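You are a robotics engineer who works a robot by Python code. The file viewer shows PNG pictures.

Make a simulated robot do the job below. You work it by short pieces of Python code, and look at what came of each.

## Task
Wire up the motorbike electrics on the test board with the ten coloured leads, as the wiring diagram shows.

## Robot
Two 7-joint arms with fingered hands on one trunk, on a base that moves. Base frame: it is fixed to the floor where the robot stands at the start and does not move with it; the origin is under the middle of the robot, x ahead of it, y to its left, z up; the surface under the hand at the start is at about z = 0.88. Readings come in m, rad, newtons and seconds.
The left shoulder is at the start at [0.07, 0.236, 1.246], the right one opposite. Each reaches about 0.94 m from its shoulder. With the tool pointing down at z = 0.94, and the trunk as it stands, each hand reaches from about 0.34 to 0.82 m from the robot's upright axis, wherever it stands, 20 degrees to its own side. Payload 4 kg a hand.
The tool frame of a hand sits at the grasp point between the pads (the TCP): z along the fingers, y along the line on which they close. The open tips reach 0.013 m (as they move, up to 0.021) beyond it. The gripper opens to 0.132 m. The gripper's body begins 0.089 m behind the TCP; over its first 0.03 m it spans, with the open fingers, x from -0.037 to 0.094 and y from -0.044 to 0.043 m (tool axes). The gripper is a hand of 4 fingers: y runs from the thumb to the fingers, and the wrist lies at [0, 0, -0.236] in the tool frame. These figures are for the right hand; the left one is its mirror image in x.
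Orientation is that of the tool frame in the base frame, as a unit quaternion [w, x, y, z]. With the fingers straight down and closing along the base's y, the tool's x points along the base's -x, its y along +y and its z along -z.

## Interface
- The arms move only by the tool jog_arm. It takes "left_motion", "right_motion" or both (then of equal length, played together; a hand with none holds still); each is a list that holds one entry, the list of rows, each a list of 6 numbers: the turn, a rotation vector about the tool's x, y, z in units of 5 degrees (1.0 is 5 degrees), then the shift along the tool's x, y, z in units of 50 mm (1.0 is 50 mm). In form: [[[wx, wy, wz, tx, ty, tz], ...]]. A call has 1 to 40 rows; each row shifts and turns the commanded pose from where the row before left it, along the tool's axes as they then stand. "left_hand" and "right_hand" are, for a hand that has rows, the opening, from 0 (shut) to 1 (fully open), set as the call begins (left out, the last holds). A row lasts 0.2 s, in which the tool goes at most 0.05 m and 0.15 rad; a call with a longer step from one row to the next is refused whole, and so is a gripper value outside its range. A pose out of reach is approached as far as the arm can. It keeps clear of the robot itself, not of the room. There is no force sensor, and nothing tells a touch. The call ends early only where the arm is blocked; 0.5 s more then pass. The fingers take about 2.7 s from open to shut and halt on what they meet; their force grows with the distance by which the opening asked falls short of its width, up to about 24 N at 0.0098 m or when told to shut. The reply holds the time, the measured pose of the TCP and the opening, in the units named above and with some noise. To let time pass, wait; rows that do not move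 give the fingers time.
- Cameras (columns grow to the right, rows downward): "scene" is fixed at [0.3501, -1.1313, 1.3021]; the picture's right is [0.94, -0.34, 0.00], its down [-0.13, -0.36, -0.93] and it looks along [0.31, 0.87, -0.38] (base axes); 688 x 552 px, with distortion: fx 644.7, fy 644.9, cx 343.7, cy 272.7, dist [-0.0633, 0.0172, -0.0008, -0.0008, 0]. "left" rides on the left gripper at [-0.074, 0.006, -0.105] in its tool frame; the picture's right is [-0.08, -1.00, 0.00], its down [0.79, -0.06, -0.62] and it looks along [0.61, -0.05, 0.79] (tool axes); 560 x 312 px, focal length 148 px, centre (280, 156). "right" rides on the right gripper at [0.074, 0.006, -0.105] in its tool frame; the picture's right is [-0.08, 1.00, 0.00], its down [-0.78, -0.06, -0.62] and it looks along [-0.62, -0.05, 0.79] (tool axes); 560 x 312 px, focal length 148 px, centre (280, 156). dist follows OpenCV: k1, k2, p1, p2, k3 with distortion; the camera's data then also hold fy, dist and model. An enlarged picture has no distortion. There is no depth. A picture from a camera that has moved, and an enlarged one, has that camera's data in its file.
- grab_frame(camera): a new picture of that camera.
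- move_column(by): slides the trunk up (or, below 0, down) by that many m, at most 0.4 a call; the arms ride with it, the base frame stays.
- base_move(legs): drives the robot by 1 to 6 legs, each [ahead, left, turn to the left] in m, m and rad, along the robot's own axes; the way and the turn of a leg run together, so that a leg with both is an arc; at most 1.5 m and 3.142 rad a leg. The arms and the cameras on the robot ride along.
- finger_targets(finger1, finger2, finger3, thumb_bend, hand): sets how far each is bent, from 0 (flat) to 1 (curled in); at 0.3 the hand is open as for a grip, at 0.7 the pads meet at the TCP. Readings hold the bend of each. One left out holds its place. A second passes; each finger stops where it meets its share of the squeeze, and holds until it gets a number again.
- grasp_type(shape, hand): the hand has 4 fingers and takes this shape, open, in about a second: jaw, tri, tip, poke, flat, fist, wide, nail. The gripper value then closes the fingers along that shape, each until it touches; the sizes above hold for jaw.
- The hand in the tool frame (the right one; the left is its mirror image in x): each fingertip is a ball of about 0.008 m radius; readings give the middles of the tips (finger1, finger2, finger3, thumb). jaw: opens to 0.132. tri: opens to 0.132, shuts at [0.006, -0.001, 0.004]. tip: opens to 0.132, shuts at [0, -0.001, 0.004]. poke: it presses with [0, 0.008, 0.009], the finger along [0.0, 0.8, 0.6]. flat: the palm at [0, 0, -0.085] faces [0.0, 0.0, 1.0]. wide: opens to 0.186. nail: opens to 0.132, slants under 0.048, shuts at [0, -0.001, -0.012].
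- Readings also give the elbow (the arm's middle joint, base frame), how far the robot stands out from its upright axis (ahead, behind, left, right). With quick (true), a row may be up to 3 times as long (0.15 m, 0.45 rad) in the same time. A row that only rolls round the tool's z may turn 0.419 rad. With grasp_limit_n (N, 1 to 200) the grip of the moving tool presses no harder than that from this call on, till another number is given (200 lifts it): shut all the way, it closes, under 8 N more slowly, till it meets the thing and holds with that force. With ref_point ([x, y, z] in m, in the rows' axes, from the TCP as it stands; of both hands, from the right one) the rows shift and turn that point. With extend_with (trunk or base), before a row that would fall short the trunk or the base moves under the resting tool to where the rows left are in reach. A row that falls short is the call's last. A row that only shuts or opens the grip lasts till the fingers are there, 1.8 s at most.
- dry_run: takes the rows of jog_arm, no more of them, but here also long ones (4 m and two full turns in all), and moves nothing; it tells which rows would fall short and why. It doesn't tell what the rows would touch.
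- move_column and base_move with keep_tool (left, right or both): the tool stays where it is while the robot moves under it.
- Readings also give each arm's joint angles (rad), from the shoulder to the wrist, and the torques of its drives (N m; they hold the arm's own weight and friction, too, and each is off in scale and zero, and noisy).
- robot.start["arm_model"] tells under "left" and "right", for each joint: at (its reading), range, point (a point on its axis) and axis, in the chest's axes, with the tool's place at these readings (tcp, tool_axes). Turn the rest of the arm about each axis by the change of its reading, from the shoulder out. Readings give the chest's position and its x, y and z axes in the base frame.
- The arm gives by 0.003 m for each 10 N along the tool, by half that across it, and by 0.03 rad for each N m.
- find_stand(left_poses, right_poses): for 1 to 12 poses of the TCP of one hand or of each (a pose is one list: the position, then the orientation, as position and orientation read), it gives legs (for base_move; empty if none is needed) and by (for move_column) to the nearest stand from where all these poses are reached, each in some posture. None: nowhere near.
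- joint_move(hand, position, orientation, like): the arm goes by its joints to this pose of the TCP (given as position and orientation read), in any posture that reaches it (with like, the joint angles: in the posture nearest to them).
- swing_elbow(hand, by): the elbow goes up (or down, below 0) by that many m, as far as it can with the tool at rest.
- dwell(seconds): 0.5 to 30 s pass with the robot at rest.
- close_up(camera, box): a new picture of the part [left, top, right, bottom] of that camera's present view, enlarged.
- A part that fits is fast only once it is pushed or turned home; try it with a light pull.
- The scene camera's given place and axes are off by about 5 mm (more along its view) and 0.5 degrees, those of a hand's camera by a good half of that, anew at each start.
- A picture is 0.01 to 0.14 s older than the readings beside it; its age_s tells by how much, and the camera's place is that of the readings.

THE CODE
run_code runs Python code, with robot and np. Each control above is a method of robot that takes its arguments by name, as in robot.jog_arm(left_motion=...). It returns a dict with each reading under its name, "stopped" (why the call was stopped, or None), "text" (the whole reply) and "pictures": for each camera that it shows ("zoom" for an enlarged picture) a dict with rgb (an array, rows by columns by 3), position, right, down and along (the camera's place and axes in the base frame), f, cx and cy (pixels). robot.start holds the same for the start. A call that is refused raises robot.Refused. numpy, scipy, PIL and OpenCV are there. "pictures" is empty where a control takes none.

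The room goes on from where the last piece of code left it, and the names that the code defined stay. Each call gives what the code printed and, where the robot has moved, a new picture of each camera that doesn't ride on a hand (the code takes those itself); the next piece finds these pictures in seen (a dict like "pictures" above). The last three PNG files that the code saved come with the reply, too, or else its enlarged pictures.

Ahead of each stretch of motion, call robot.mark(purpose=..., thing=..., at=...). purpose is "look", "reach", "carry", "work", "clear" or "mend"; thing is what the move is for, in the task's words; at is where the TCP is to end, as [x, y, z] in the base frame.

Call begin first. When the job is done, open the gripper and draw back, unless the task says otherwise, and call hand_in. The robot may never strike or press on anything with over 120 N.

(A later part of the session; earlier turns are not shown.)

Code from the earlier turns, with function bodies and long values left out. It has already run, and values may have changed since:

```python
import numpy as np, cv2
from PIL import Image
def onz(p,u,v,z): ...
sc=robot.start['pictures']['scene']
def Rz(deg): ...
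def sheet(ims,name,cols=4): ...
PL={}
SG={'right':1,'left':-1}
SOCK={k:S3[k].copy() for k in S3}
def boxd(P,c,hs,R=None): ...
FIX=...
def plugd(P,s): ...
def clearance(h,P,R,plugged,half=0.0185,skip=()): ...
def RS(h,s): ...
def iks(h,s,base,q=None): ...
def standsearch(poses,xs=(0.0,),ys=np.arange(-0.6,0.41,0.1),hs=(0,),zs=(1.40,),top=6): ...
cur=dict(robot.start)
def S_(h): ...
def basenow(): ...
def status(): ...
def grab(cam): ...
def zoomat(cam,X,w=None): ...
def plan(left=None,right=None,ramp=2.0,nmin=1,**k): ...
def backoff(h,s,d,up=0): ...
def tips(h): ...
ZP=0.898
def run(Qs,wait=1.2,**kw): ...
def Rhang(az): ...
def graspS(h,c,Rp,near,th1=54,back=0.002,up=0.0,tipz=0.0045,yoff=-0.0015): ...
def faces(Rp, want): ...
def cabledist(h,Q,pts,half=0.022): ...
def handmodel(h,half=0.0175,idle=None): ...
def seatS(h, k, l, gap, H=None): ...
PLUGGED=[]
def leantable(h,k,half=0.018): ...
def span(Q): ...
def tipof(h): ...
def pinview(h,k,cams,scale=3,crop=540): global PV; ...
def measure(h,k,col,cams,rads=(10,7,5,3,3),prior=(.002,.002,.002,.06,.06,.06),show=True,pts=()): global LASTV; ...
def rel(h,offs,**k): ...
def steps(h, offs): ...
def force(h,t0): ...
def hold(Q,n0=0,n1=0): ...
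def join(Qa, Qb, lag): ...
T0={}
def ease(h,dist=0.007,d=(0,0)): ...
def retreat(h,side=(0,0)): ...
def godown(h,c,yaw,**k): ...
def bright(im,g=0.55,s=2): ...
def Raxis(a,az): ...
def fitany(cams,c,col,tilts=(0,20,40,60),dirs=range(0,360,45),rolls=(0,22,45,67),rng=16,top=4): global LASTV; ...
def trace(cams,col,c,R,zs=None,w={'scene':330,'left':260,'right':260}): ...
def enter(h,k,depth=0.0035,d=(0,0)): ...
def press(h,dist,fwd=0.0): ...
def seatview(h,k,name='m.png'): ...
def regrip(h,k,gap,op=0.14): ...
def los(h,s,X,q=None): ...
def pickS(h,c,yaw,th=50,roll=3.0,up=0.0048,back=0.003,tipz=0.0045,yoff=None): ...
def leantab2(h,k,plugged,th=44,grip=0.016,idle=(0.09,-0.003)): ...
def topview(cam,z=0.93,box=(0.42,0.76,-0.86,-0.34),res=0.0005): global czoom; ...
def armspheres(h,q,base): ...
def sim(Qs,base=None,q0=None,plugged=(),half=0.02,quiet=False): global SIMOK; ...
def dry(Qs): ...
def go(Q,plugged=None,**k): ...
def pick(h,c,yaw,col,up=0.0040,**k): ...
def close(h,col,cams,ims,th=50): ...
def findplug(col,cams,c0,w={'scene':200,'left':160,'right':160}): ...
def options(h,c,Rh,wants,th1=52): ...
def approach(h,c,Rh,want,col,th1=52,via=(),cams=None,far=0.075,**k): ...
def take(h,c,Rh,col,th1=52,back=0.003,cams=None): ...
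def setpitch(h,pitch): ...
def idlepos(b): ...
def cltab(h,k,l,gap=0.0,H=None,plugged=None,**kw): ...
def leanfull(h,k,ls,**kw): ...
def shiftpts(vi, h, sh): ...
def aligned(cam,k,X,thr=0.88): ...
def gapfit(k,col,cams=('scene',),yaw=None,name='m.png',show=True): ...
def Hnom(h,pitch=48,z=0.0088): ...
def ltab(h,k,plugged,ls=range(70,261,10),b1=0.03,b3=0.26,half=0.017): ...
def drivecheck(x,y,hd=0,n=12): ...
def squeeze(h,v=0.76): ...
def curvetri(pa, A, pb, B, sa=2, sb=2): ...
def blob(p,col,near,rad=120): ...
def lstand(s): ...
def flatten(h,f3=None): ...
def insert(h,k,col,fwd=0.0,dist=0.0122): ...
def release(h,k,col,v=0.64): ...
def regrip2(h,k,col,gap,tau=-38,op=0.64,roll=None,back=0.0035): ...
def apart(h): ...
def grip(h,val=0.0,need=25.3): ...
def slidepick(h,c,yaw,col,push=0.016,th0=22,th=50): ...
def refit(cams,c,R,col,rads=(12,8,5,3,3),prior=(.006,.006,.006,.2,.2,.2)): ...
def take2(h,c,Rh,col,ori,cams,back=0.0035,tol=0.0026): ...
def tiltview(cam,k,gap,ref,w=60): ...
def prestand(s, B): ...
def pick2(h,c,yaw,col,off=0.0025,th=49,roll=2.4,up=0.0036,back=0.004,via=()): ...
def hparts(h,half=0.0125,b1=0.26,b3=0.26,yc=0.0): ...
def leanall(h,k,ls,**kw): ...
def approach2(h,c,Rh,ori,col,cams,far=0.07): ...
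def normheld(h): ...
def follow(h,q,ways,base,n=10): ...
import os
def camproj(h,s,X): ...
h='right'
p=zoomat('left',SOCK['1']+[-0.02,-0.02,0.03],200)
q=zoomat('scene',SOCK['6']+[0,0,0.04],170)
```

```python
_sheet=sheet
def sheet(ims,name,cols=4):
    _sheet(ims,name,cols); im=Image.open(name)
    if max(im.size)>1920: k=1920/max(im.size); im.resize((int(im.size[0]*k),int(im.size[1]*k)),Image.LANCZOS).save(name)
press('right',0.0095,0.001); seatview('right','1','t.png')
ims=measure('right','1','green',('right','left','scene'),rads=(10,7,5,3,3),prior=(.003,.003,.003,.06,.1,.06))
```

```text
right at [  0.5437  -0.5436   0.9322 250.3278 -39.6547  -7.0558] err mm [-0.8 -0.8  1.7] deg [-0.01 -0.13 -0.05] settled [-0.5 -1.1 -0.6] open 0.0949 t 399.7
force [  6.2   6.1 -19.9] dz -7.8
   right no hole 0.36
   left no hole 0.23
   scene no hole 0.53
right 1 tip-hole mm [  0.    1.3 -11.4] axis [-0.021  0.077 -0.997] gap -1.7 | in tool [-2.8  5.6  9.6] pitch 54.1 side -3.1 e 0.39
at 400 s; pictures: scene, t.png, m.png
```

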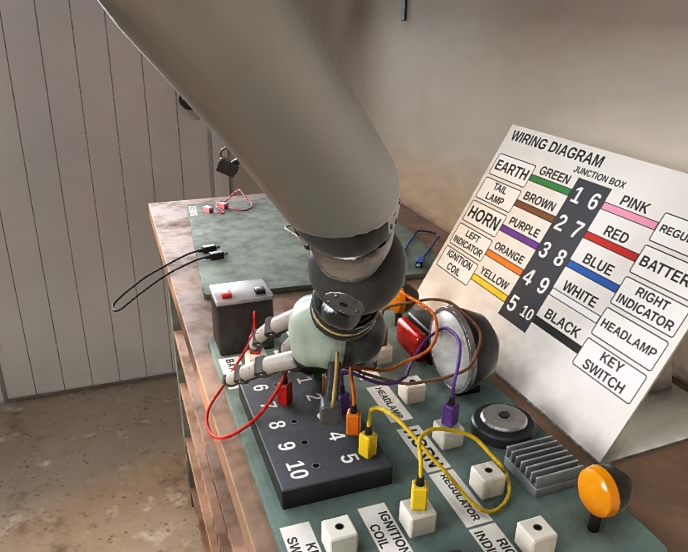

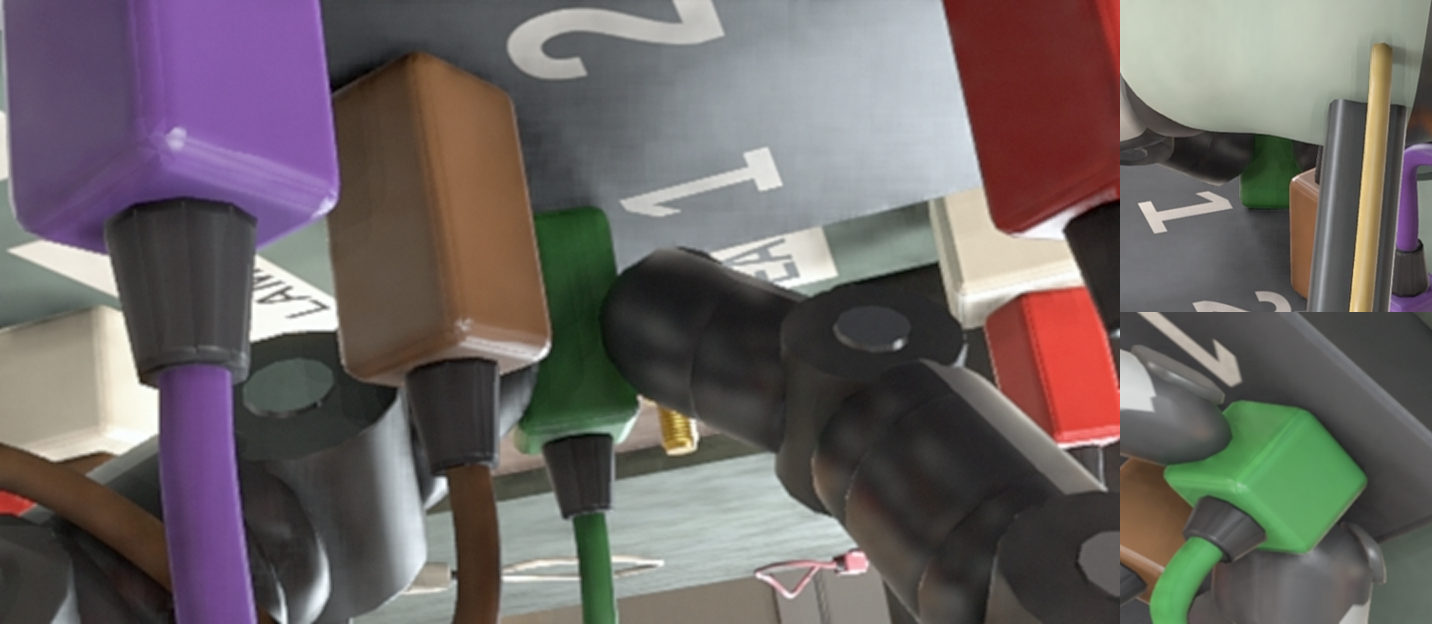

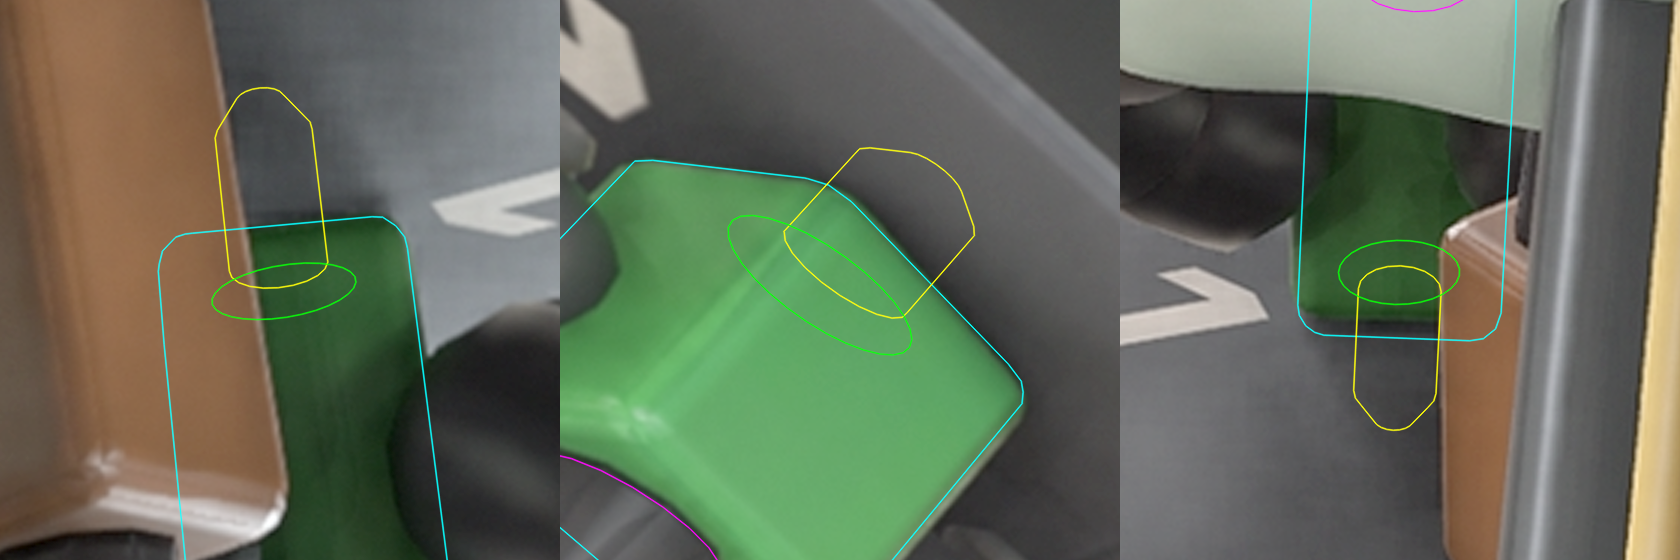

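```python
ease('right',0.008); seatview('right','1','t.png')
hovL=seatS('left','EARTH',222,0.018); print(hovL)
X=SOCK['EARTH']+[0,0,0.012]
def losfrom(o,h,s,X,**kw):
    S=np.vstack(list(hparts(h,**kw).values())); W=np.c_[S[:,:3]@RS(h,s).T+s[:3],S[:,3]]; d=X-o; L=np.linalg.norm(d); d=d/L; v=W[:,:3]-o; t=v@d
    return round(float((np.linalg.norm(v-t[:,None]*d,axis=1)-W[:,3])[(t<L)&(t>0)].min()),3)
def campos(h,s): return s[:3]+RS(h,s)@[0.074*SG[h],0.006,-0.105]
print('scene past left hand',losfrom(np.array(sc['position']),'left',hovL,SOCK['EARTH']+[0,0,0.004],b1=0.05,b3=0.06),losfrom(np.array(sc['position']),'left',hovL,SOCK['EARTH']+[0,0,0.018],b1=0.05,b3=0.06))
for s in([0.62,-0.72,1.10,265,-25,0],[0.64,-0.70,1.12,275,-20,0],[0.60,-0.74,1.12,260,-20,0],[0.36,-0.70,1.08,215,-25,0]):
    s=np.array(s,float); m,q=iks('right',s,basenow()); print(s,round(m,2),los('right',s,X,q),camproj('right',s,X),losfrom(campos('right',s),'left',hovL,X,b1=0.05,b3=0.06),clearance('right',s[:3],RS('right',s),PLUGGED))
```

```text
right at [  0.5435  -0.5439   0.9348 250.115  -39.2426  -7.237 ] err mm [-0.3 -0.3 -5.4] deg [-0.21  0.41 -0.18] settled [-0.   0.2  1.7] open 0.0952 t 400.4
force [ 3.7  2.8 -5.1] dz 2.6
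[   0.5535   -0.4564    0.9538 -140.1737  -35.6116    2.4188]
scene past left hand 0.018 0.008
[  0.62  -0.72   1.1  265.   -25.     0.  ] 0.29 0.042 [315. 139. 445.] -0.006 (np.float64(0.13028807154032288), 'head')
[  0.64  -0.7    1.12 275.   -20.     0.  ] 0.26 0.074 [306. 142. 447.] 0.001 (np.float64(0.09573615670666098), 'shelf')
[  0.6   -0.74   1.12 260.   -20.     0.  ] 0.27 0.036 [316. 146. 469.] -0.008 (np.float64(0.15424215234862731), 'shelf')
[  0.36  -0.7    1.08 215.   -25.     0.  ] -1 0.076 [314. 152. 471.] -0.008 (np.float64(0.17458773695921784), 'jb')
at 400 s; pictures: scene, t.png
```

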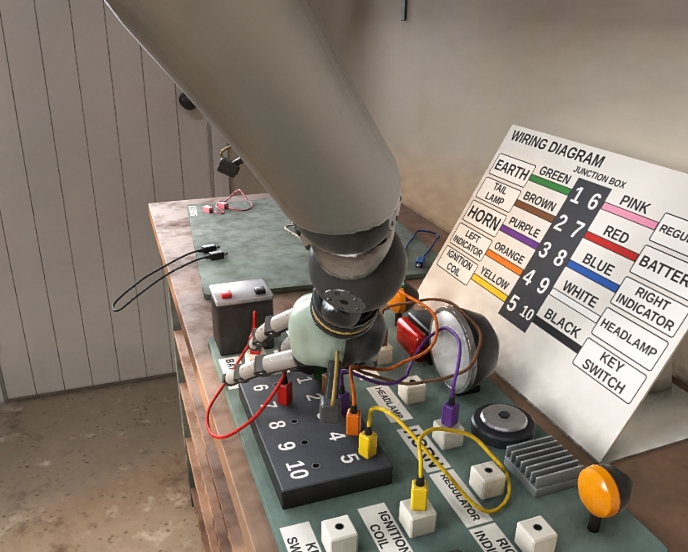

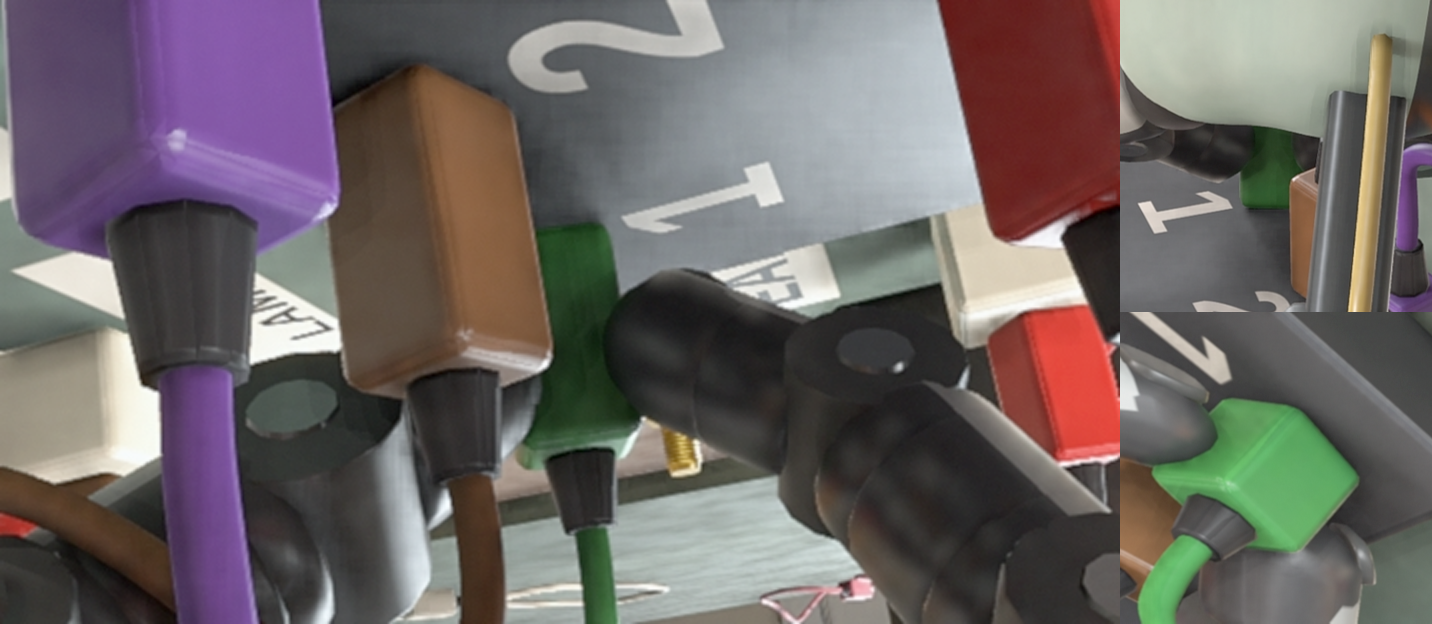

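```python
release('right','1','green')
wR=np.r_[0.635,-0.71,1.12,268,-22,0]
Qa=plan(right=retreat('right')+[wR],v=0.035,rnd=0.6,ramp=2.5)
up=hovL+[0.012,0.012,0.085,0,0,0]
Qb=plan(left=[up,hovL+[0,0,0.03,0,0,0],hovL],v=0.025,rnd=0.7,ramp=2.5)
Q=join(Qa,Qb,4); sim(Q,plugged=PLUGGED,half=0.016); dry(Q)
print([ (round(clearance('right',s[:3],RS('right',s),PLUGGED[:-1],0.016)[0],3)) for s in Q['right']]); print([ (round(clearance('left',s[:3],RS('left',s),PLUGGED,0.0125)[0],3)) for s in Q['left']])
```

```text
right [0.03, 0.64, 0.26, 0.64]
left rows 18 joint margin min 0.02 end 0.09 | hand 0.010 bat at 17 | arm 0.123 bat at 18 q [ 1.41 -0.12 -2.09  1.27 -1.38 -0.55  2.21]
right rows 18 joint margin min 0.34 end 0.34 | hand -0.005 p1 at 0 | arm 0.106 shelf at 18 q [ 1.71  0.59 -1.94  1.13 -1.13  0.54 -0.91]
arm-arm 0.123 at 18, end 0.123
dry ok
[np.float64(0.009), np.float64(0.01), np.float64(0.006), np.float64(0.022), np.float64(0.056), np.float64(0.086), np.float64(0.105), np.float64(0.105), np.float64(0.109), np.float64(0.122), np.float64(0.117), np.float64(0.111), np.float64(0.111), np.float64(0.111), np.float64(0.111), np.float64(0.111), np.float64(0.111), np.float64(0.111), np.float64(0.111)]
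[np.float64(0.067), np.float64(0.067), np.float64(0.067), np.float64(0.067), np.float64(0.067), np.float64(0.068), np.float64(0.069), np.float64(0.074), np.float64(0.082), np.float64(0.081), np.float64(0.076), np.float64(0.074), np.float64(0.069), np.float64(0.062), np.float64(0.043), np.float64(0.025), np.float64(0.014), np.float64(0.012), np.float64(0.012)]
at 402 s; pictures: scene
```

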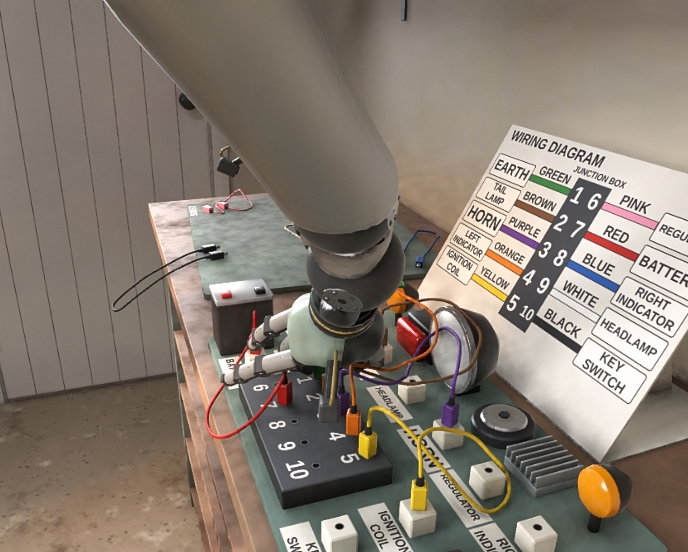

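```python
robot.mark(purpose='carry',thing='green plug to EARTH',at=[float(x) for x in hovL[:3]])
run(Q,wait=1.0)
ims=measure('left','EARTH','green',('left','scene','right'),rads=(14,10,7,5,3,3),prior=(.003,.003,.003,.06,.1,.06))
gapfit('1','green',name='t.png'); status()
```

```text
right at [  0.6368  -0.7111   1.1185 268.0227 -21.8596   0.0573] err mm [ 1.8 -1.1 -1.5] deg [0.02 0.14 0.06] settled [0.7 2.1 0.5] open 0.1082 t 406.2
left at [   0.5535   -0.4551    0.9529 -140.5366  -35.7937    2.6337] err mm [-0.   1.2 -0.9] deg [-0.36 -0.18  0.21] settled [ 1.6  1.2 -0.5] open 0.0108 t 406.2
   left hole 0.99 [-0.2 -0.  -0.3]
   scene hole 0.96 [-0.1  0.1  0. ]
   right no hole 0.45
left EARTH tip-hole mm [-2.  -0.1  8.3] axis [ 0.008  0.026 -1.   ] gap 18.1 | in tool [-4.8 -0.2  3.8] pitch 55.5 side -3.0 e 0.54
1 green gap 0.1 xy [-0.1  0. ] axis [-0.01   0.001 -1.   ] e 0.33 []
t 406.2 base [-0.0246, -0.493, -0.006] chest [-0.0173, -0.4908, 1.4342]
left [   0.5535   -0.4551    0.9529 -140.5366  -35.7937    2.6337] open 0.0108 q [ 1.47 -0.15 -2.18  1.32 -1.32 -0.49  2.28]
right [  0.6368  -0.7111   1.1185 268.0227 -21.8596   0.0573] open 0.1082 q [ 1.84  0.57 -2.21  1.22 -0.88  0.65 -0.74]
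at 406 s; pictures: scene, m.png, t.png
```

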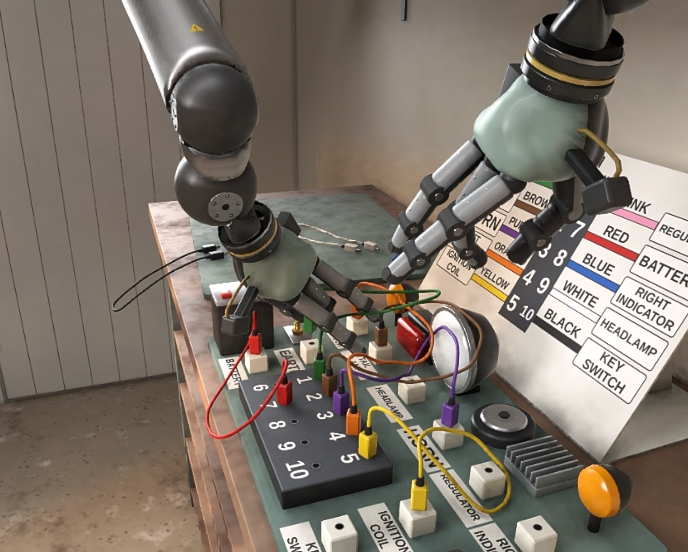

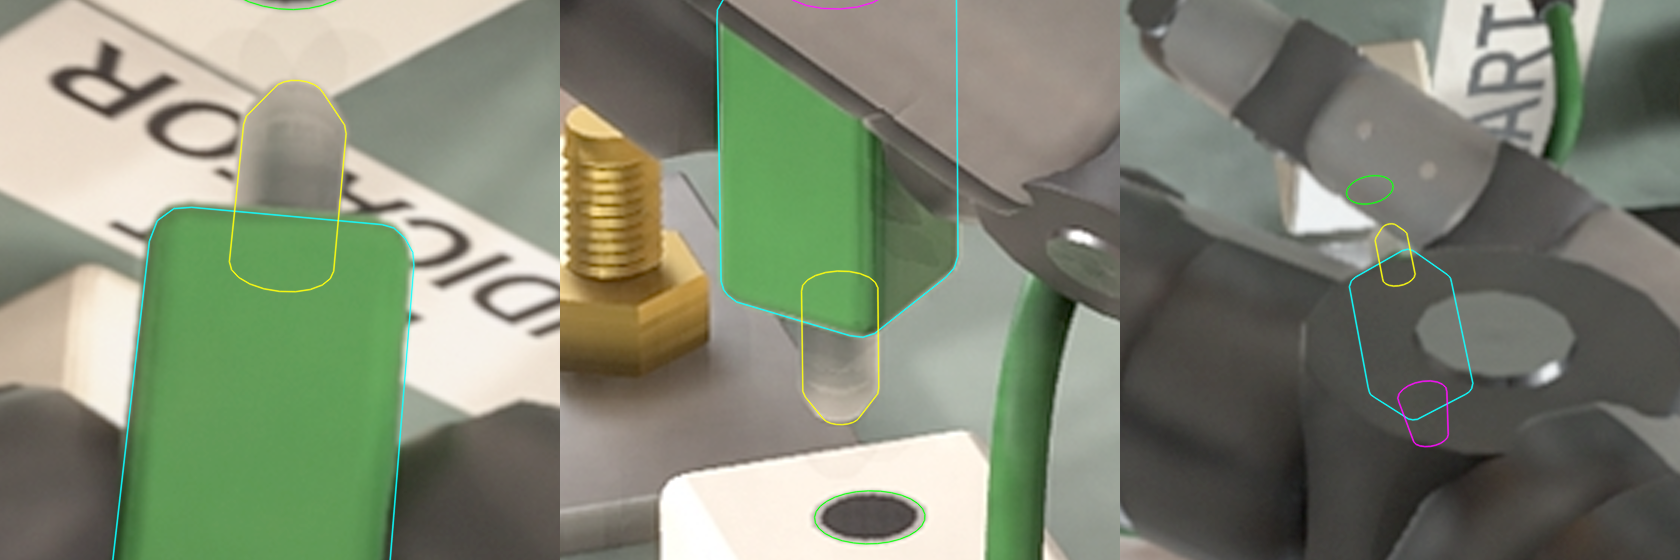

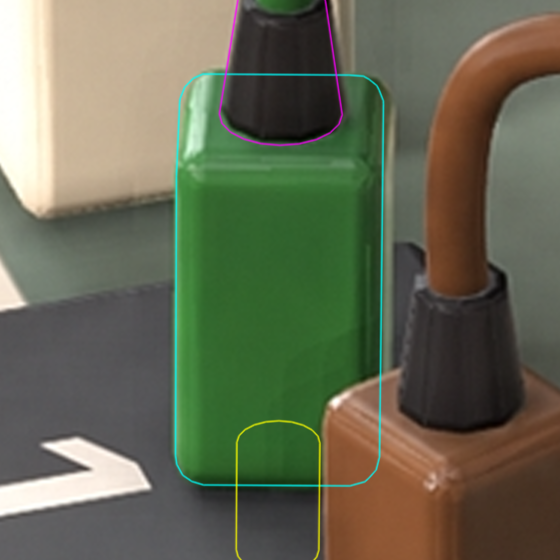

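```python
ims=measure('left','EARTH','green',('left','scene'),rads=(7,5,3,3),prior=(.004,.004,.004,.06,.1,.06))
print(tips('left').round(4), np.array(cur['left_fingertips']).round(4))
```

```text
left hole 0.99 [-0.2 -0.  -0.3]
   scene hole 0.96 [-0.1  0.1  0. ]
left EARTH tip-hole mm [-2.  -0.   8.2] axis [ 0.007  0.025 -1.   ] gap 18.0 | in tool [-4.7 -0.2  3.9] pitch 55.4 side -3.0 e 0.53
[[ 0.5887 -0.5271  0.9391]
 [ 0.5622 -0.4614  0.95  ]
 [ 0.6176 -0.5036  0.9662]
 [ 0.5462 -0.4442  0.9503]] [[-0.0231  0.0779  0.0039]
 [ 0.0006  0.0102  0.0044]
 [ 0.023   0.0781  0.0037]
 [-0.0004 -0.0132  0.0022]]
at 406 s; pictures: m.png
```

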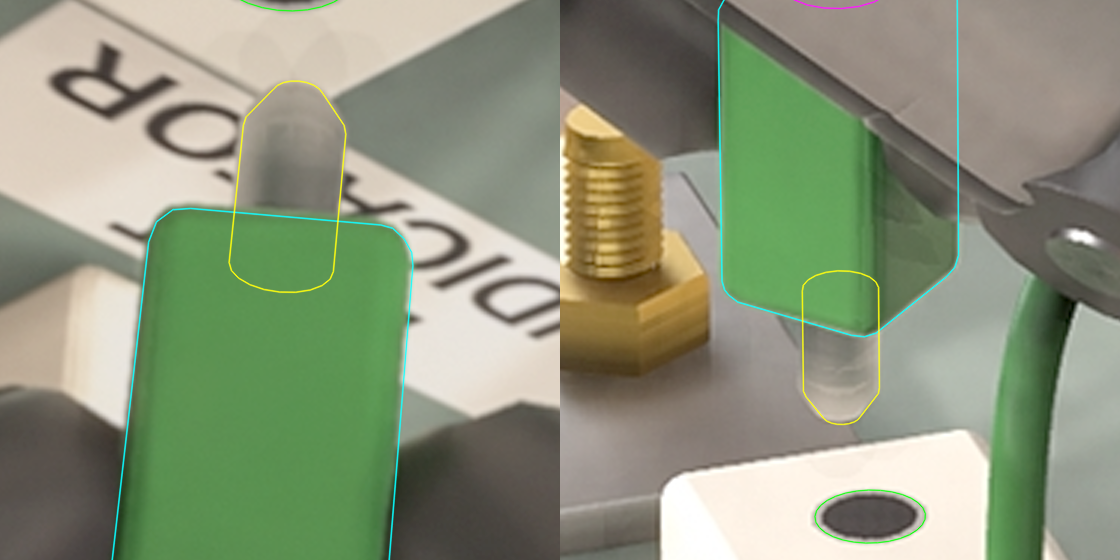

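```python
normheld('left')
for b1,b3 in((0.26,0.26),(0.03,0.26),(0.03,0.03)):
    print(b1,b3); leanall('left','EARTH',(219,222),b1=b1,b3=b3,half=0.0125)
p=zoomat('scene',SOCK['TAIL']+[-0.03,-0.02,0.03],150); Image.fromarray(bright(p['rgb'],0.7,1)).save('t.png')
```

```text
0.26 0.26
l EARTH 219 th 8bat f1 5p1 f3 11pTAIL
l EARTH 222 th 10bat f1 8p1 f3 7pTAIL
0.03 0.26
l EARTH 219 th 8bat f1 12p1 f3 11pTAIL
l EARTH 222 th 10bat f1 15p1 f3 7pTAIL
0.03 0.03
l EARTH 219 th 8bat f1 12p1
l EARTH 222 th 10bat f1 15p1
at 406 s; pictures: t.png
```

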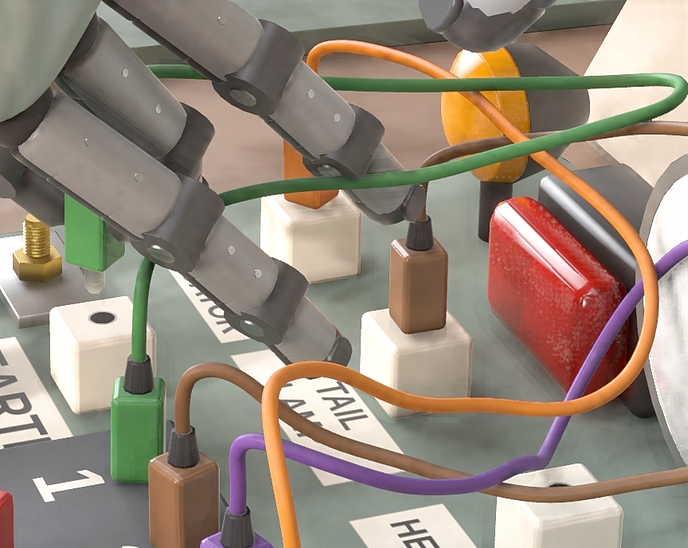

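```python
flatten('left')
ims=measure('left','EARTH','green',('left','scene'),rads=(7,5,3,3),prior=(.003,.003,.003,.06,.1,.06)); normheld('left')
insert('left','EARTH','green',fwd=-0.0012,dist=0.013)
gapfit('EARTH','green')
```

```text
left [0.02, 0.69, 0.26, 0.66] [[0.0006, 0.0102, 0.0044], [-0.0004, -0.0132, 0.0022]]
   left hole 0.99 [-0.4  0.4 -0. ]
   scene hole 0.96 [-0. -0. -0.]
left EARTH tip-hole mm [-1.7  0.7  8.2] axis [ 0.011  0.024 -1.   ] gap 18.0 | in tool [-3.1 -0.7  5.9] pitch 55.5 side -2.9 e 0.49
left at [   0.555    -0.4552    0.9427 -140.0331  -34.2943    3.5556] err mm [1.  1.1 0.8] deg [-0.01  0.14  0.08] settled [0.6 0.9 0.5] open 0.1007 t 408.5
force [ 0.7 -0.4 -3.2]
tip-hole [ 1.   1.  -2.7]
left at [   0.5559   -0.4559    0.9343 -139.7863  -34.6857    3.8962] err mm [1.8 0.1 4.6] deg [ 0.25 -0.39  0.34] settled [ 1.7  1.6 -0.9] open 0.1008 t 409.7
force [  3.4  -4.4 -22.3] dz -8.4
EARTH green gap -0.2 xy [ 0.1 -0. ] axis [ 0.012 -0.003 -1.   ] e 0.38 []
at 410 s; pictures: scene, t.png, m.png
```

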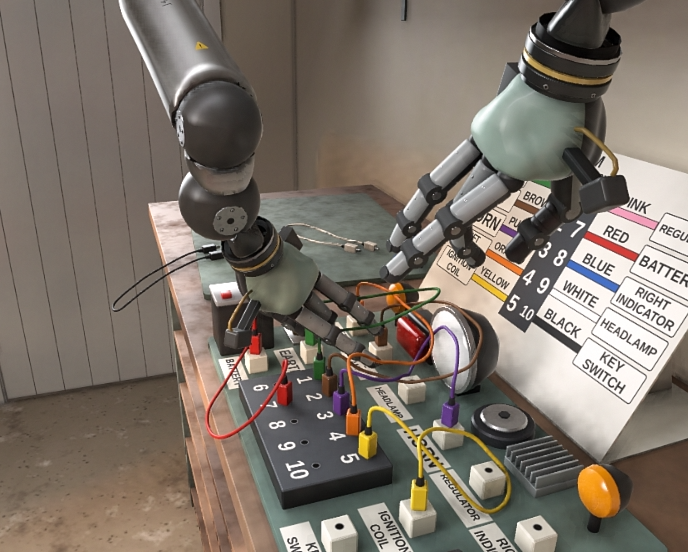

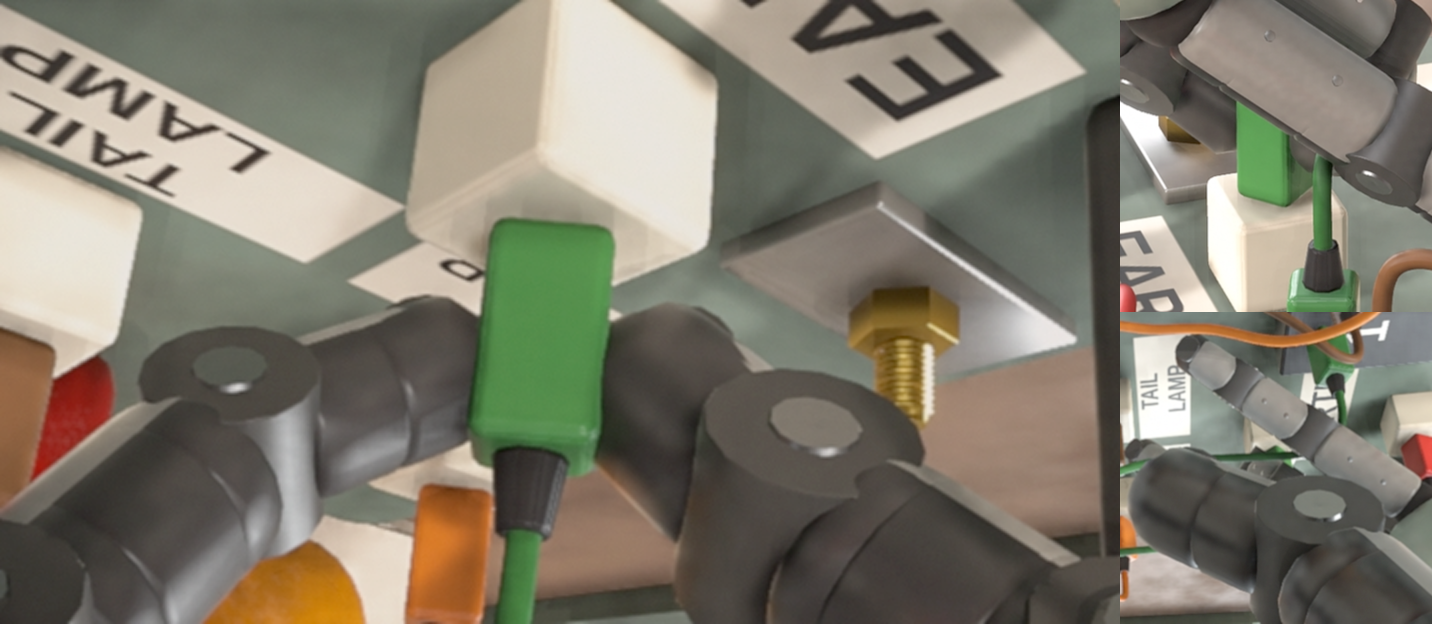

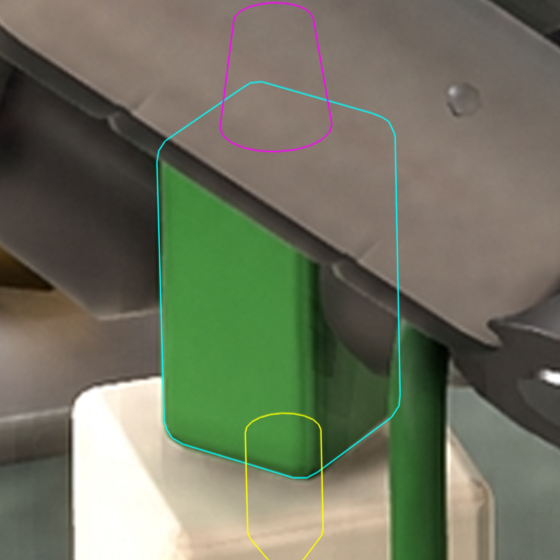

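```python
ease('left',0.0085); gapfit('EARTH','green')
ALL=PLUGGED+['EARTH']
def minclear(h,k,l,plugged,H=None,**kw):
    H=H or Hnom(h,50,0.007); s=seatS(h,k,l,0.0,H); R=RS(h,s); best=(9,'','')
    for nm,S in hparts(h,**kw).items():
        W=S[:,:3]@R.T+s[:3]; skip=('jb','s'+k) if nm in('f2','th') else ()
        d=min([((boxd(W,*FIX[f])-S[:,3]).min(),f) for f in FIX if f not in skip]+[((plugd(W,SOCK[j])-S[:,3]).min(),'p'+j) for j in plugged if j!=k])
        best=min(best,(d[0],nm,d[1]))
    return best
def tab(h,k,plugged,ls=range(70,261,10),half=0.015):
    o=[]
    for l in ls:
        b=max((minclear(h,k,l,plugged,b1=0.03,b3=b3,half=half)+(b3,) for b3 in(0.26,0.03)),key=lambda t:round(t[0],3))
        if b[0]>0.0005: o.append('%d:%d%s'%(l,round(b[0]*1000),'*' if b[3]<0.1 else ''))
    print(h[0],k,' '.join(o))
print(Hnom('left')[1].round(2),Hnom('right')[1].round(2))
for k,extra in(('8',[]),('8',['9']),('8',['6']),('8',['6','9']),('9',[]),('9',['8']),('9',['8','10']),('6',[]),('6',['8']),('10',['8','9']),('10',['8']),('HEAD',[]),('RIND',[]),('RIND',['REG']),('REG',[]),('REG',['RIND','HEAD']),('KEY',['10','9','8']),('KEY',['9','8']),('10',['KEY','9','8'])):
    print(extra); tab('left',k,ALL+extra); tab('right',k,ALL+extra)
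```

```text
left at [   0.5547   -0.4567    0.9348 -140.1407  -34.1533    3.3911] err mm [-1.2 -0.7 -8. ] deg [-0.35  0.53 -0.51] settled [-0.  -0.8 -0.9] open 0.1017 t 410.4
force [ 0.3 -1.5  2.1] dz 0.5
EARTH green gap -0.1 xy [-0.  0.] axis [ 0.014 -0.004 -1.   ] e 0.36 []
[[-0.67  0.   -0.74]
 [ 0.    1.    0.  ]
 [ 0.74  0.   -0.67]] [[ 0.67  0.    0.74]
 [ 0.   -1.    0.  ]
 [ 0.74  0.   -0.67]]
[]
l 8 100:1 110:4 120:5 200:2* 210:3* 220:3 260:1
r 8 100:1 110:4 120:7 130:11 140:11 150:8 160:4 260:1
['9']
l 8 100:1 110:4 120:5 260:1
r 8 100:1 110:4 120:5 260:1
['6']
l 8 100:1 110:4 120:5 200:2* 210:3* 220:3 260:1
r 8 100:1 110:4 120:7 130:11 140:11 150:8 160:4* 260:1
['6', '9']
l 8 100:1 110:4 120:5 260:1
r 8 100:1 110:4 120:5 260:1
[]
l 9 100:1 110:4 120:7 130:11 140:8 150:9 160:12 170:15 180:8 190:2 200:3 210:13* 220:8* 230:11* 240:10* 250:7 260:4
r 9 100:1 110:4 120:7 130:11 140:16 150:22* 160:17* 170:5* 180:2* 190:2 200:2* 210:2* 260:1
['8']
l 9 100:1 110:4 120:5 200:1 210:6 220:8* 230:11* 240:10* 250:7 260:4
r 9 100:1 110:4 120:7 130:11 140:11 150:8 160:3* 260:1
['8', '10']
l 9 100:1 110:4 120:5 240:5* 250:7 260:4
r 9 100:1 110:4 120:5 260:1
[]
l 6 120:7 130:14 140:11 150:8 160:4 260:1
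r 6 100:1 110:4 120:5 200:2 210:2 220:4
['8']
l 6 120:7 130:14 140:11 150:8 160:4* 260:1
r 6 100:1 110:4 120:5 200:2 210:2 220:4
['8', '9']
l 10 100:1 110:4 120:5 200:1 210:6 220:8
r 10 100:5 110:11 120:16 130:14 140:11 150:8 160:3* 260:1
['8']
l 10 100:1 110:4 120:7 130:11 140:8 150:9 160:12 170:15 180:12 190:9 200:9 210:7 220:8
r 10 100:5 110:11 120:17 130:22 140:25* 150:25* 160:17* 170:2* 260:1
[]
l HEAD 160:7* 170:6* 180:5* 190:6 230:1*
r HEAD 160:6* 170:5* 180:4 190:2
[]
l RIND 140:8 150:12 160:15 170:19 180:20 190:20 200:22 210:16 220:11 230:7* 240:4*
r RIND 120:1 130:3 170:2 180:11 190:14 200:13
['REG']
l RIND 140:8 150:11 160:15 170:18 180:20 190:20 200:22 210:16 220:11 230:7* 240:4*
r RIND 120:1 130:3 170:2* 180:11* 190:14* 200:7
[]
l REG 100:6* 110:7* 120:3 180:2 190:5*
r REG 80:5* 90:4 120:2 160:7* 170:13* 180:12* 190:8* 200:7 210:5 220:3 230:3 240:6 250:6 260:6
['RIND', 'HEAD']
l REG 100:6* 110:7* 120:3 180:2* 190:5*
r REG 80:5* 90:4 120:2 160:7* 170:13* 180:12* 190:8* 200:7 210:5 220:3 230:3 240:6 250:6 260:6
['10', '9', '8']
l KEY 70:2 80:6 90:5 100:13 110:25 120:19 130:14 140:12 150:13* 160:8* 170:5* 180:3 190:2 200:2 210:2 220:3
r KEY 70:10 80:13 90:17 100:16 110:11 120:6 130:3 140:1 190:1 220:2 260:1*
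['9', '8']
l KEY 70:2 80:6 90:5 100:13 110:25 120:25 130:24 140:19* 150:13* 160:8* 170:5* 180:3 190:2 200:2 210:2 220:3
r KEY 70:10 80:13 90:17 100:16 110:11 120:6 130:3 140:1 190:1 220:2 260:1*
['KEY', '9', '8']
l 10 100:1 110:4 120:5 200:1 210:2 220:4
r 10 100:5 110:11 120:16 130:14 140:11 150:8 160:3* 260:1
at 410 s; pictures: scene, m.png
```

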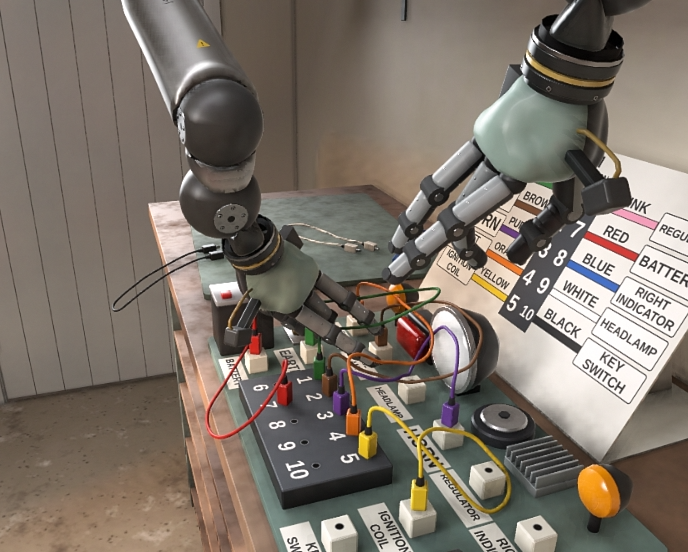

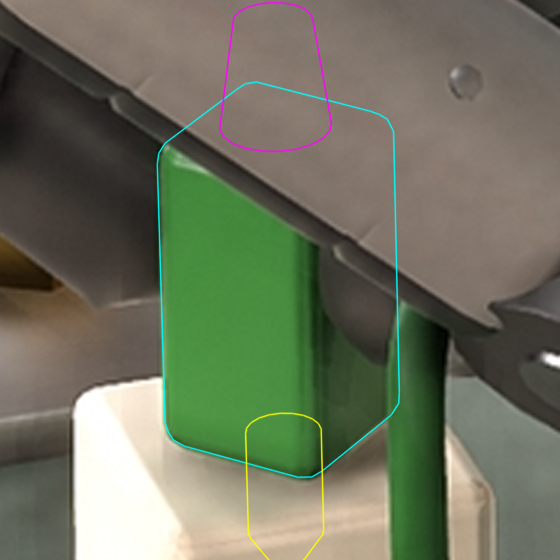

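```python
print(PL.keys() if isinstance(PL,dict) else PL)
print({k:(np.round(v[0],4).tolist(),v[1]) for k,v in PL.items() if k[:4] in('blue','whit','pink','blac')} if isinstance(PL,dict) else '')
print(FIX['wall'],FIX['shelf'],FIX['diag'],FIX['mat'],FIX['bench'])
p=zoomat('scene',np.array([0.80,-0.15,0.9]),130); Image.fromarray(bright(p['rgb'],0.7,2)).save('t.png')
```

```text
dict_keys([('black', 0), ('black', 1), ('purple', 0), ('purple', 1), ('brown', 0), ('brown', 1), ('red', 0), ('red', 1), ('green', 0), ('green', 1), ('pink', 0), ('pink', 1), ('white', 0), ('white', 1), ('blue', 0), ('blue', 1), ('yellow', 0), ('yellow', 1), ('orange', 0), ('orange', 1)])
{}
(array([1.0925, 0.1   , 1.    ]), array([0.1075, 1.1   , 1.    ]), None) (array([ 0.8875, -0.2525,  1.606 ]), array([0.1125, 0.6675, 0.194 ]), None) (array([ 0.827, -0.53 ,  1.015]), array([0.006, 0.225, 0.155]), array([[ 0.891,  0.   ,  0.454],
       [ 0.   ,  1.   ,  0.   ],
       [-0.454,  0.   ,  0.891]])) (array([0.68 , 0.028, 0.85 ]), array([0.207 , 0.25  , 0.0405]), array([[ 0.998 ,  0.0628,  0.    ],
       [-0.0628,  0.998 , -0.    ],
       [-0.    ,  0.    ,  1.    ]])) (array([ 0.6925, -0.26  ,  0.7905]), array([0.2775, 0.63  , 0.0905]), None)
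at 410 s; pictures: t.png
```

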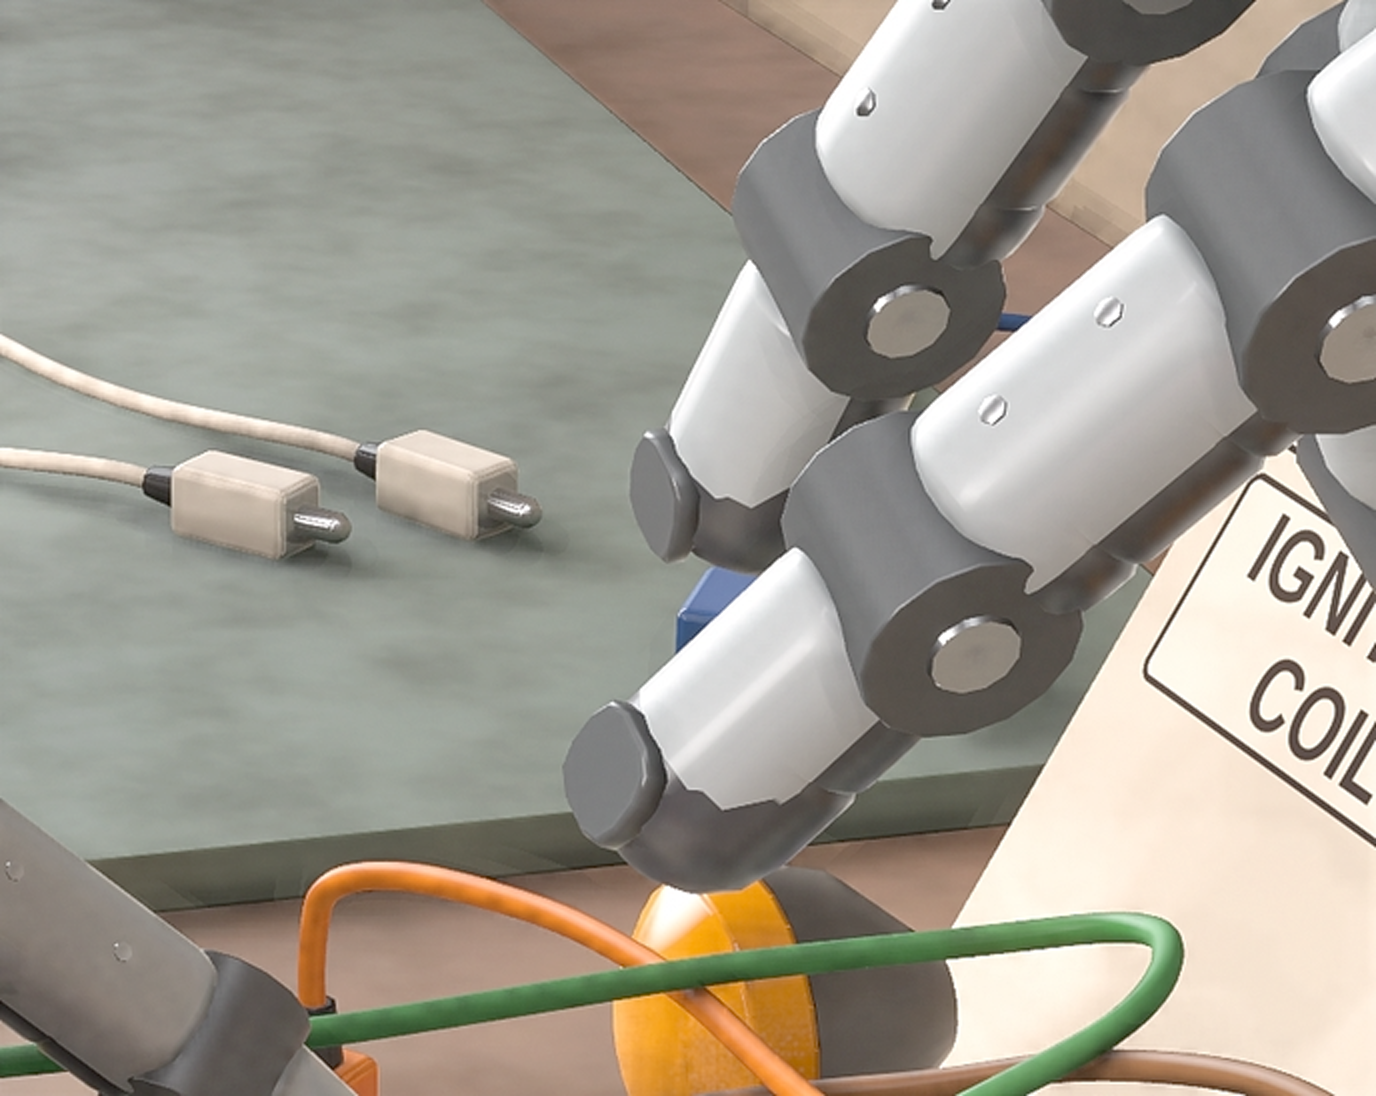

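```python
print(PL[('blue',0)],PL[('blue',1)])
b0=np.array([0.794,-0.184,ZP]); b1=np.array([0.826,-0.209,ZP])
for nm,cc in(('b0',b0),('b1',b1)):
  for th in(49,35):
    g=pickS('left',cc,-126,th=th,roll=2.4,up=0.0036,back=0.004); print(nm,th,g.round(3),clearance('left',g[:3],RS('left',g),ALL,0.018), 'finger dir',RS('left',g)[:,1].round(2))
    o=standsearch([('left',g)],xs=(0.08,),ys=np.arange(-0.4,0.11,0.1),hs=(0,-15,-30),zs=(1.43,1.33),top=5)
```

```text
(array([ 0.7948, -0.1838,  0.898 ]), np.float64(-125.64143624217843)) (array([ 0.8262, -0.2085,  0.898 ]), np.float64(-125.88796520020021))
b0 49 [   0.799   -0.178    0.904 -128.758   48.942    3.655] (np.float64(-0.010375760100939845), 'mat') finger dir [ 0.81 -0.59  0.04]
(0.27, 0.08, np.float64(-0.2), -30, 1.33, [0.27])
(0.25, 0.08, np.float64(-0.1), -30, 1.33, [0.25])
(0.23, 0.08, np.float64(-0.3), -30, 1.33, [0.23])
b0 35 [   0.798   -0.179    0.905 -127.68    34.965    2.929] (np.float64(-0.006809972122991406), 'mat') finger dir [ 0.81 -0.59  0.04]
(0.44, 0.08, np.float64(-0.2), -30, 1.33, [0.44])
(0.42, 0.08, np.float64(-0.1), -30, 1.33, [0.42])
(0.31, 0.08, np.float64(-0.3), -30, 1.33, [0.31])
(0.24, 0.08, np.float64(-0.2), -30, 1.43, [0.24])
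(0.21, 0.08, np.float64(-0.3), -30, 1.43, [0.21])
b1 49 [   0.831   -0.203    0.904 -128.758   48.942    3.655] (np.float64(-0.0016027400515887733), 'bench') finger dir [ 0.81 -0.59  0.04]
none
b1 35 [   0.83    -0.204    0.905 -127.68    34.965    2.929] (np.float64(0.0006079656235537956), 'mat') finger dir [ 0.81 -0.59  0.04]
(0.18, 0.08, np.float64(-0.2), -30, 1.33, [0.18])
(0.13, 0.08, np.float64(-0.3), -30, 1.33, [0.13])
(0.1, 0.08, np.float64(-0.1), -30, 1.33, [0.1])
(0.05, 0.08, np.float64(-0.4), -30, 1.33, [0.05])
at 410 s; pictures: none, as the robot has not moved
```

```python
print({k:v for k,v in cur.items() if 'stand' in k or 'out' in k})
g=pickS('left',b0,-126,th=47,roll=2.4,up=0.0036,back=0.004)
lift=np.r_[0.60,-0.19,1.305,-95,48,0]
o=standsearch([('left',g),('left',lift)],xs=(0.08,),ys=(-0.3,-0.22,-0.15,-0.08),hs=(-10,-20,-30,-40),zs=(1.35,1.28,1.2),top=14)
```

```text
{'stands out': [0.725, 0.288, 0.299, 0.487], "left joints allow a turn about the tool's z of": [5.411, -0.873], "right joints allow a turn about the tool's z of": [4.014, -2.443]}
(0.29, 0.08, -0.3, -40, 1.35, [0.29, 0.31])
(0.24, 0.08, -0.3, -30, 1.35, [0.24, 0.25])
(0.12, 0.08, -0.3, -40, 1.28, [0.12, 0.26])
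(0.1, 0.08, -0.3, -30, 1.28, [0.1, 0.21])
(0.08, 0.08, -0.22, -20, 1.28, [0.16, 0.08])
(0.08, 0.08, -0.22, -20, 1.2, [0.12, 0.08])
(0.07, 0.08, -0.22, -30, 1.35, [0.26, 0.07])
(0.07, 0.08, -0.22, -40, 1.35, [0.39, 0.07])
(0.06, 0.08, -0.22, -40, 1.28, [0.34, 0.06])
(0.06, 0.08, -0.3, -20, 1.28, [0.14, 0.06])
(0.05, 0.08, -0.22, -30, 1.28, [0.23, 0.05])
(0.05, 0.08, -0.22, -30, 1.2, [0.16, 0.05])
(0.05, 0.08, -0.22, -40, 1.2, [0.19, 0.05])
at 410 s; pictures: none, as the robot has not moved
```

```python
full=grab('scene')
for z in(0.2,0.27,0.35):
    print(z,[ (Rz(16).T[:2,:2]@(onz(full,u,v,z)[:2]-[0.081,0.057])).round(2).tolist() for u,v in((0,487),(65,470),(118,483),(140,500),(168,540))])
print({k:v for k,v in robot.start.items() if 'stand' in k})
print(sorted(os.listdir('.'))[:80])
```

```text
0.2 [[-0.02, 0.3], [0.13, 0.27], [0.23, 0.15], [0.25, 0.06], [0.26, -0.11]]
0.27 [[-0.03, 0.2], [0.12, 0.18], [0.21, 0.06], [0.23, -0.03], [0.24, -0.18]]
0.35 [[-0.03, 0.09], [0.1, 0.07], [0.19, -0.04], [0.21, -0.12], [0.21, -0.26]]
{'stands out': [0.6, 0.288, 0.49, 0.439]}
['.link', '.mark', '.new', '.shown', 'a.png', 'b.png', 'bat.png', 'board.png', 'c.png', 'coil.png', 'f1.png', 'f2.png', 'floor.png', 'h1.png', 'h2.png', 'h3.png', 'hand.png', 'j.png', 'k.png', 'l.png', 'lamp.png', 'left.png', 'lf.png', 'lh.png', 'm.png', 'now.json', 'o_left.png', 'o_right.png', 'o_scene.png', 'p1.png', 'p2.png', 'p3.png', 'pics', 'printed.txt', 'r.png', 'ra.png', 'rb.png', 'rc.png', 'right.png', 't.png', 't0.png', 't1.png', 't2.png', 'u.png', 'x1.png', 'z.png']
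at 410 s; pictures: none, as the robot has not moved
```

```python
release('left','EARTH','green')
B=(0.08,-0.27,-32); dz=-0.085
g=pickS('left',b0,-126,th=47,roll=2.4,up=0.0036,back=0.004); pre=backoff('left',g,0.012,0.02)
dL=pre+[-0.03,0.02,0.10-dz,0,0,0]; dR=np.r_[0.48,-0.43,1.10-dz,225,-25,0]
pL=prestand(dL,B); pR=prestand(dR,B); print(pL,pR)
rt=retreat('left')
Qa=plan(left=rt+[np.r_[0.53,-0.30,1.14,-135,-15,0],pL],v=0.045,rnd=0.6,ramp=2.5); Qb=plan(right=[pR],v=0.035,ramp=2.5)
Q=join(Qa,Qb,len(Qa['left'])-len(Qb['right'])); sim(Q,plugged=PLUGGED[:-1],half=0.016); dry(Q)
print([ (round(float(clearance('left',s[:3],RS('left',s),PLUGGED[:-1],0.016)[0]),3)) for s in Q['left']])
```

```text
left [0.02, 0.64, 0.26, 0.63]
[  0.5102  -0.0256   1.1172 -96.8061  46.9461   3.5167] [  0.4074  -0.4173   1.185  256.7651 -25.       0.    ]
left rows 19 joint margin min 0.02 end 0.12 | hand 0.010 bat at 0 | arm 0.110 bat at 0 q [ 1.72  0.9  -2.45  0.78 -1.17  1.4   1.37]
right rows 19 joint margin min 0.39 end 0.40 | hand 0.111 shelf at 0 | arm 0.107 shelf at 5 q [ 1.76  0.38 -1.65  2.07 -1.07 -0.01  0.38]
arm-arm 0.113 at 4, end 0.309
dry ok
[0.01, 0.013, 0.021, 0.049, 0.08, 0.091, 0.108, 0.127, 0.149, 0.168, 0.181, 0.194, 0.196, 0.192, 0.192, 0.198, 0.21, 0.206, 0.203, 0.203]
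at 412 s; pictures: scene
```

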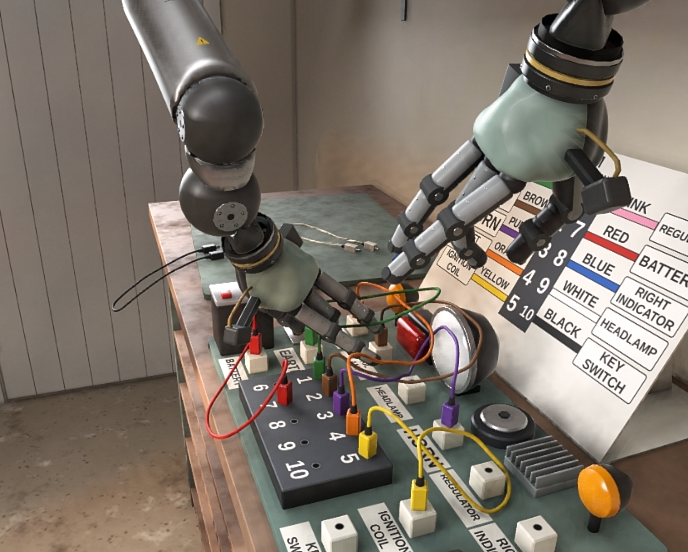

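```python
s=S_('left'); u=Rz(s[3])[:,0]
rt=[s+np.r_[u*0.016+[0,0,0.016],0,0,0],s+np.r_[u*0.045+[0,0,0.06],0,0,0],s+np.r_[u*0.055+[0,0.02,0.13],0,0,0]]
Q=plan(left=rt,v=0.03,rnd=0.6,ramp=2.0)
go(Q,plugged=PLUGGED[:-1],wait=0.1)
p=zoomat('scene',SOCK['TAIL']+[-0.03,-0.04,0.04],230); Image.fromarray(bright(p['rgb'],0.7,2)).save('t.png')
```

```text
left rows 7 joint margin min 0.01 end 0.04 | hand 0.008 bat at 0 | arm 0.110 bat at 0 q [ 1.76 -0.15 -2.11  1.66 -1.43 -0.27  2.51]
arm-arm 0.113 at 7, end 0.113
dry ok
left at [   0.5134   -0.4712    1.0673 -140.1489  -34.3713    3.5478] err mm [ 2.1  1.2 -1.7] deg [-0.01  0.03  0.  ] settled [ 0.8  0.7 -0.4] open 0.1087 t 413.4
at 413 s; pictures: scene, t.png
```

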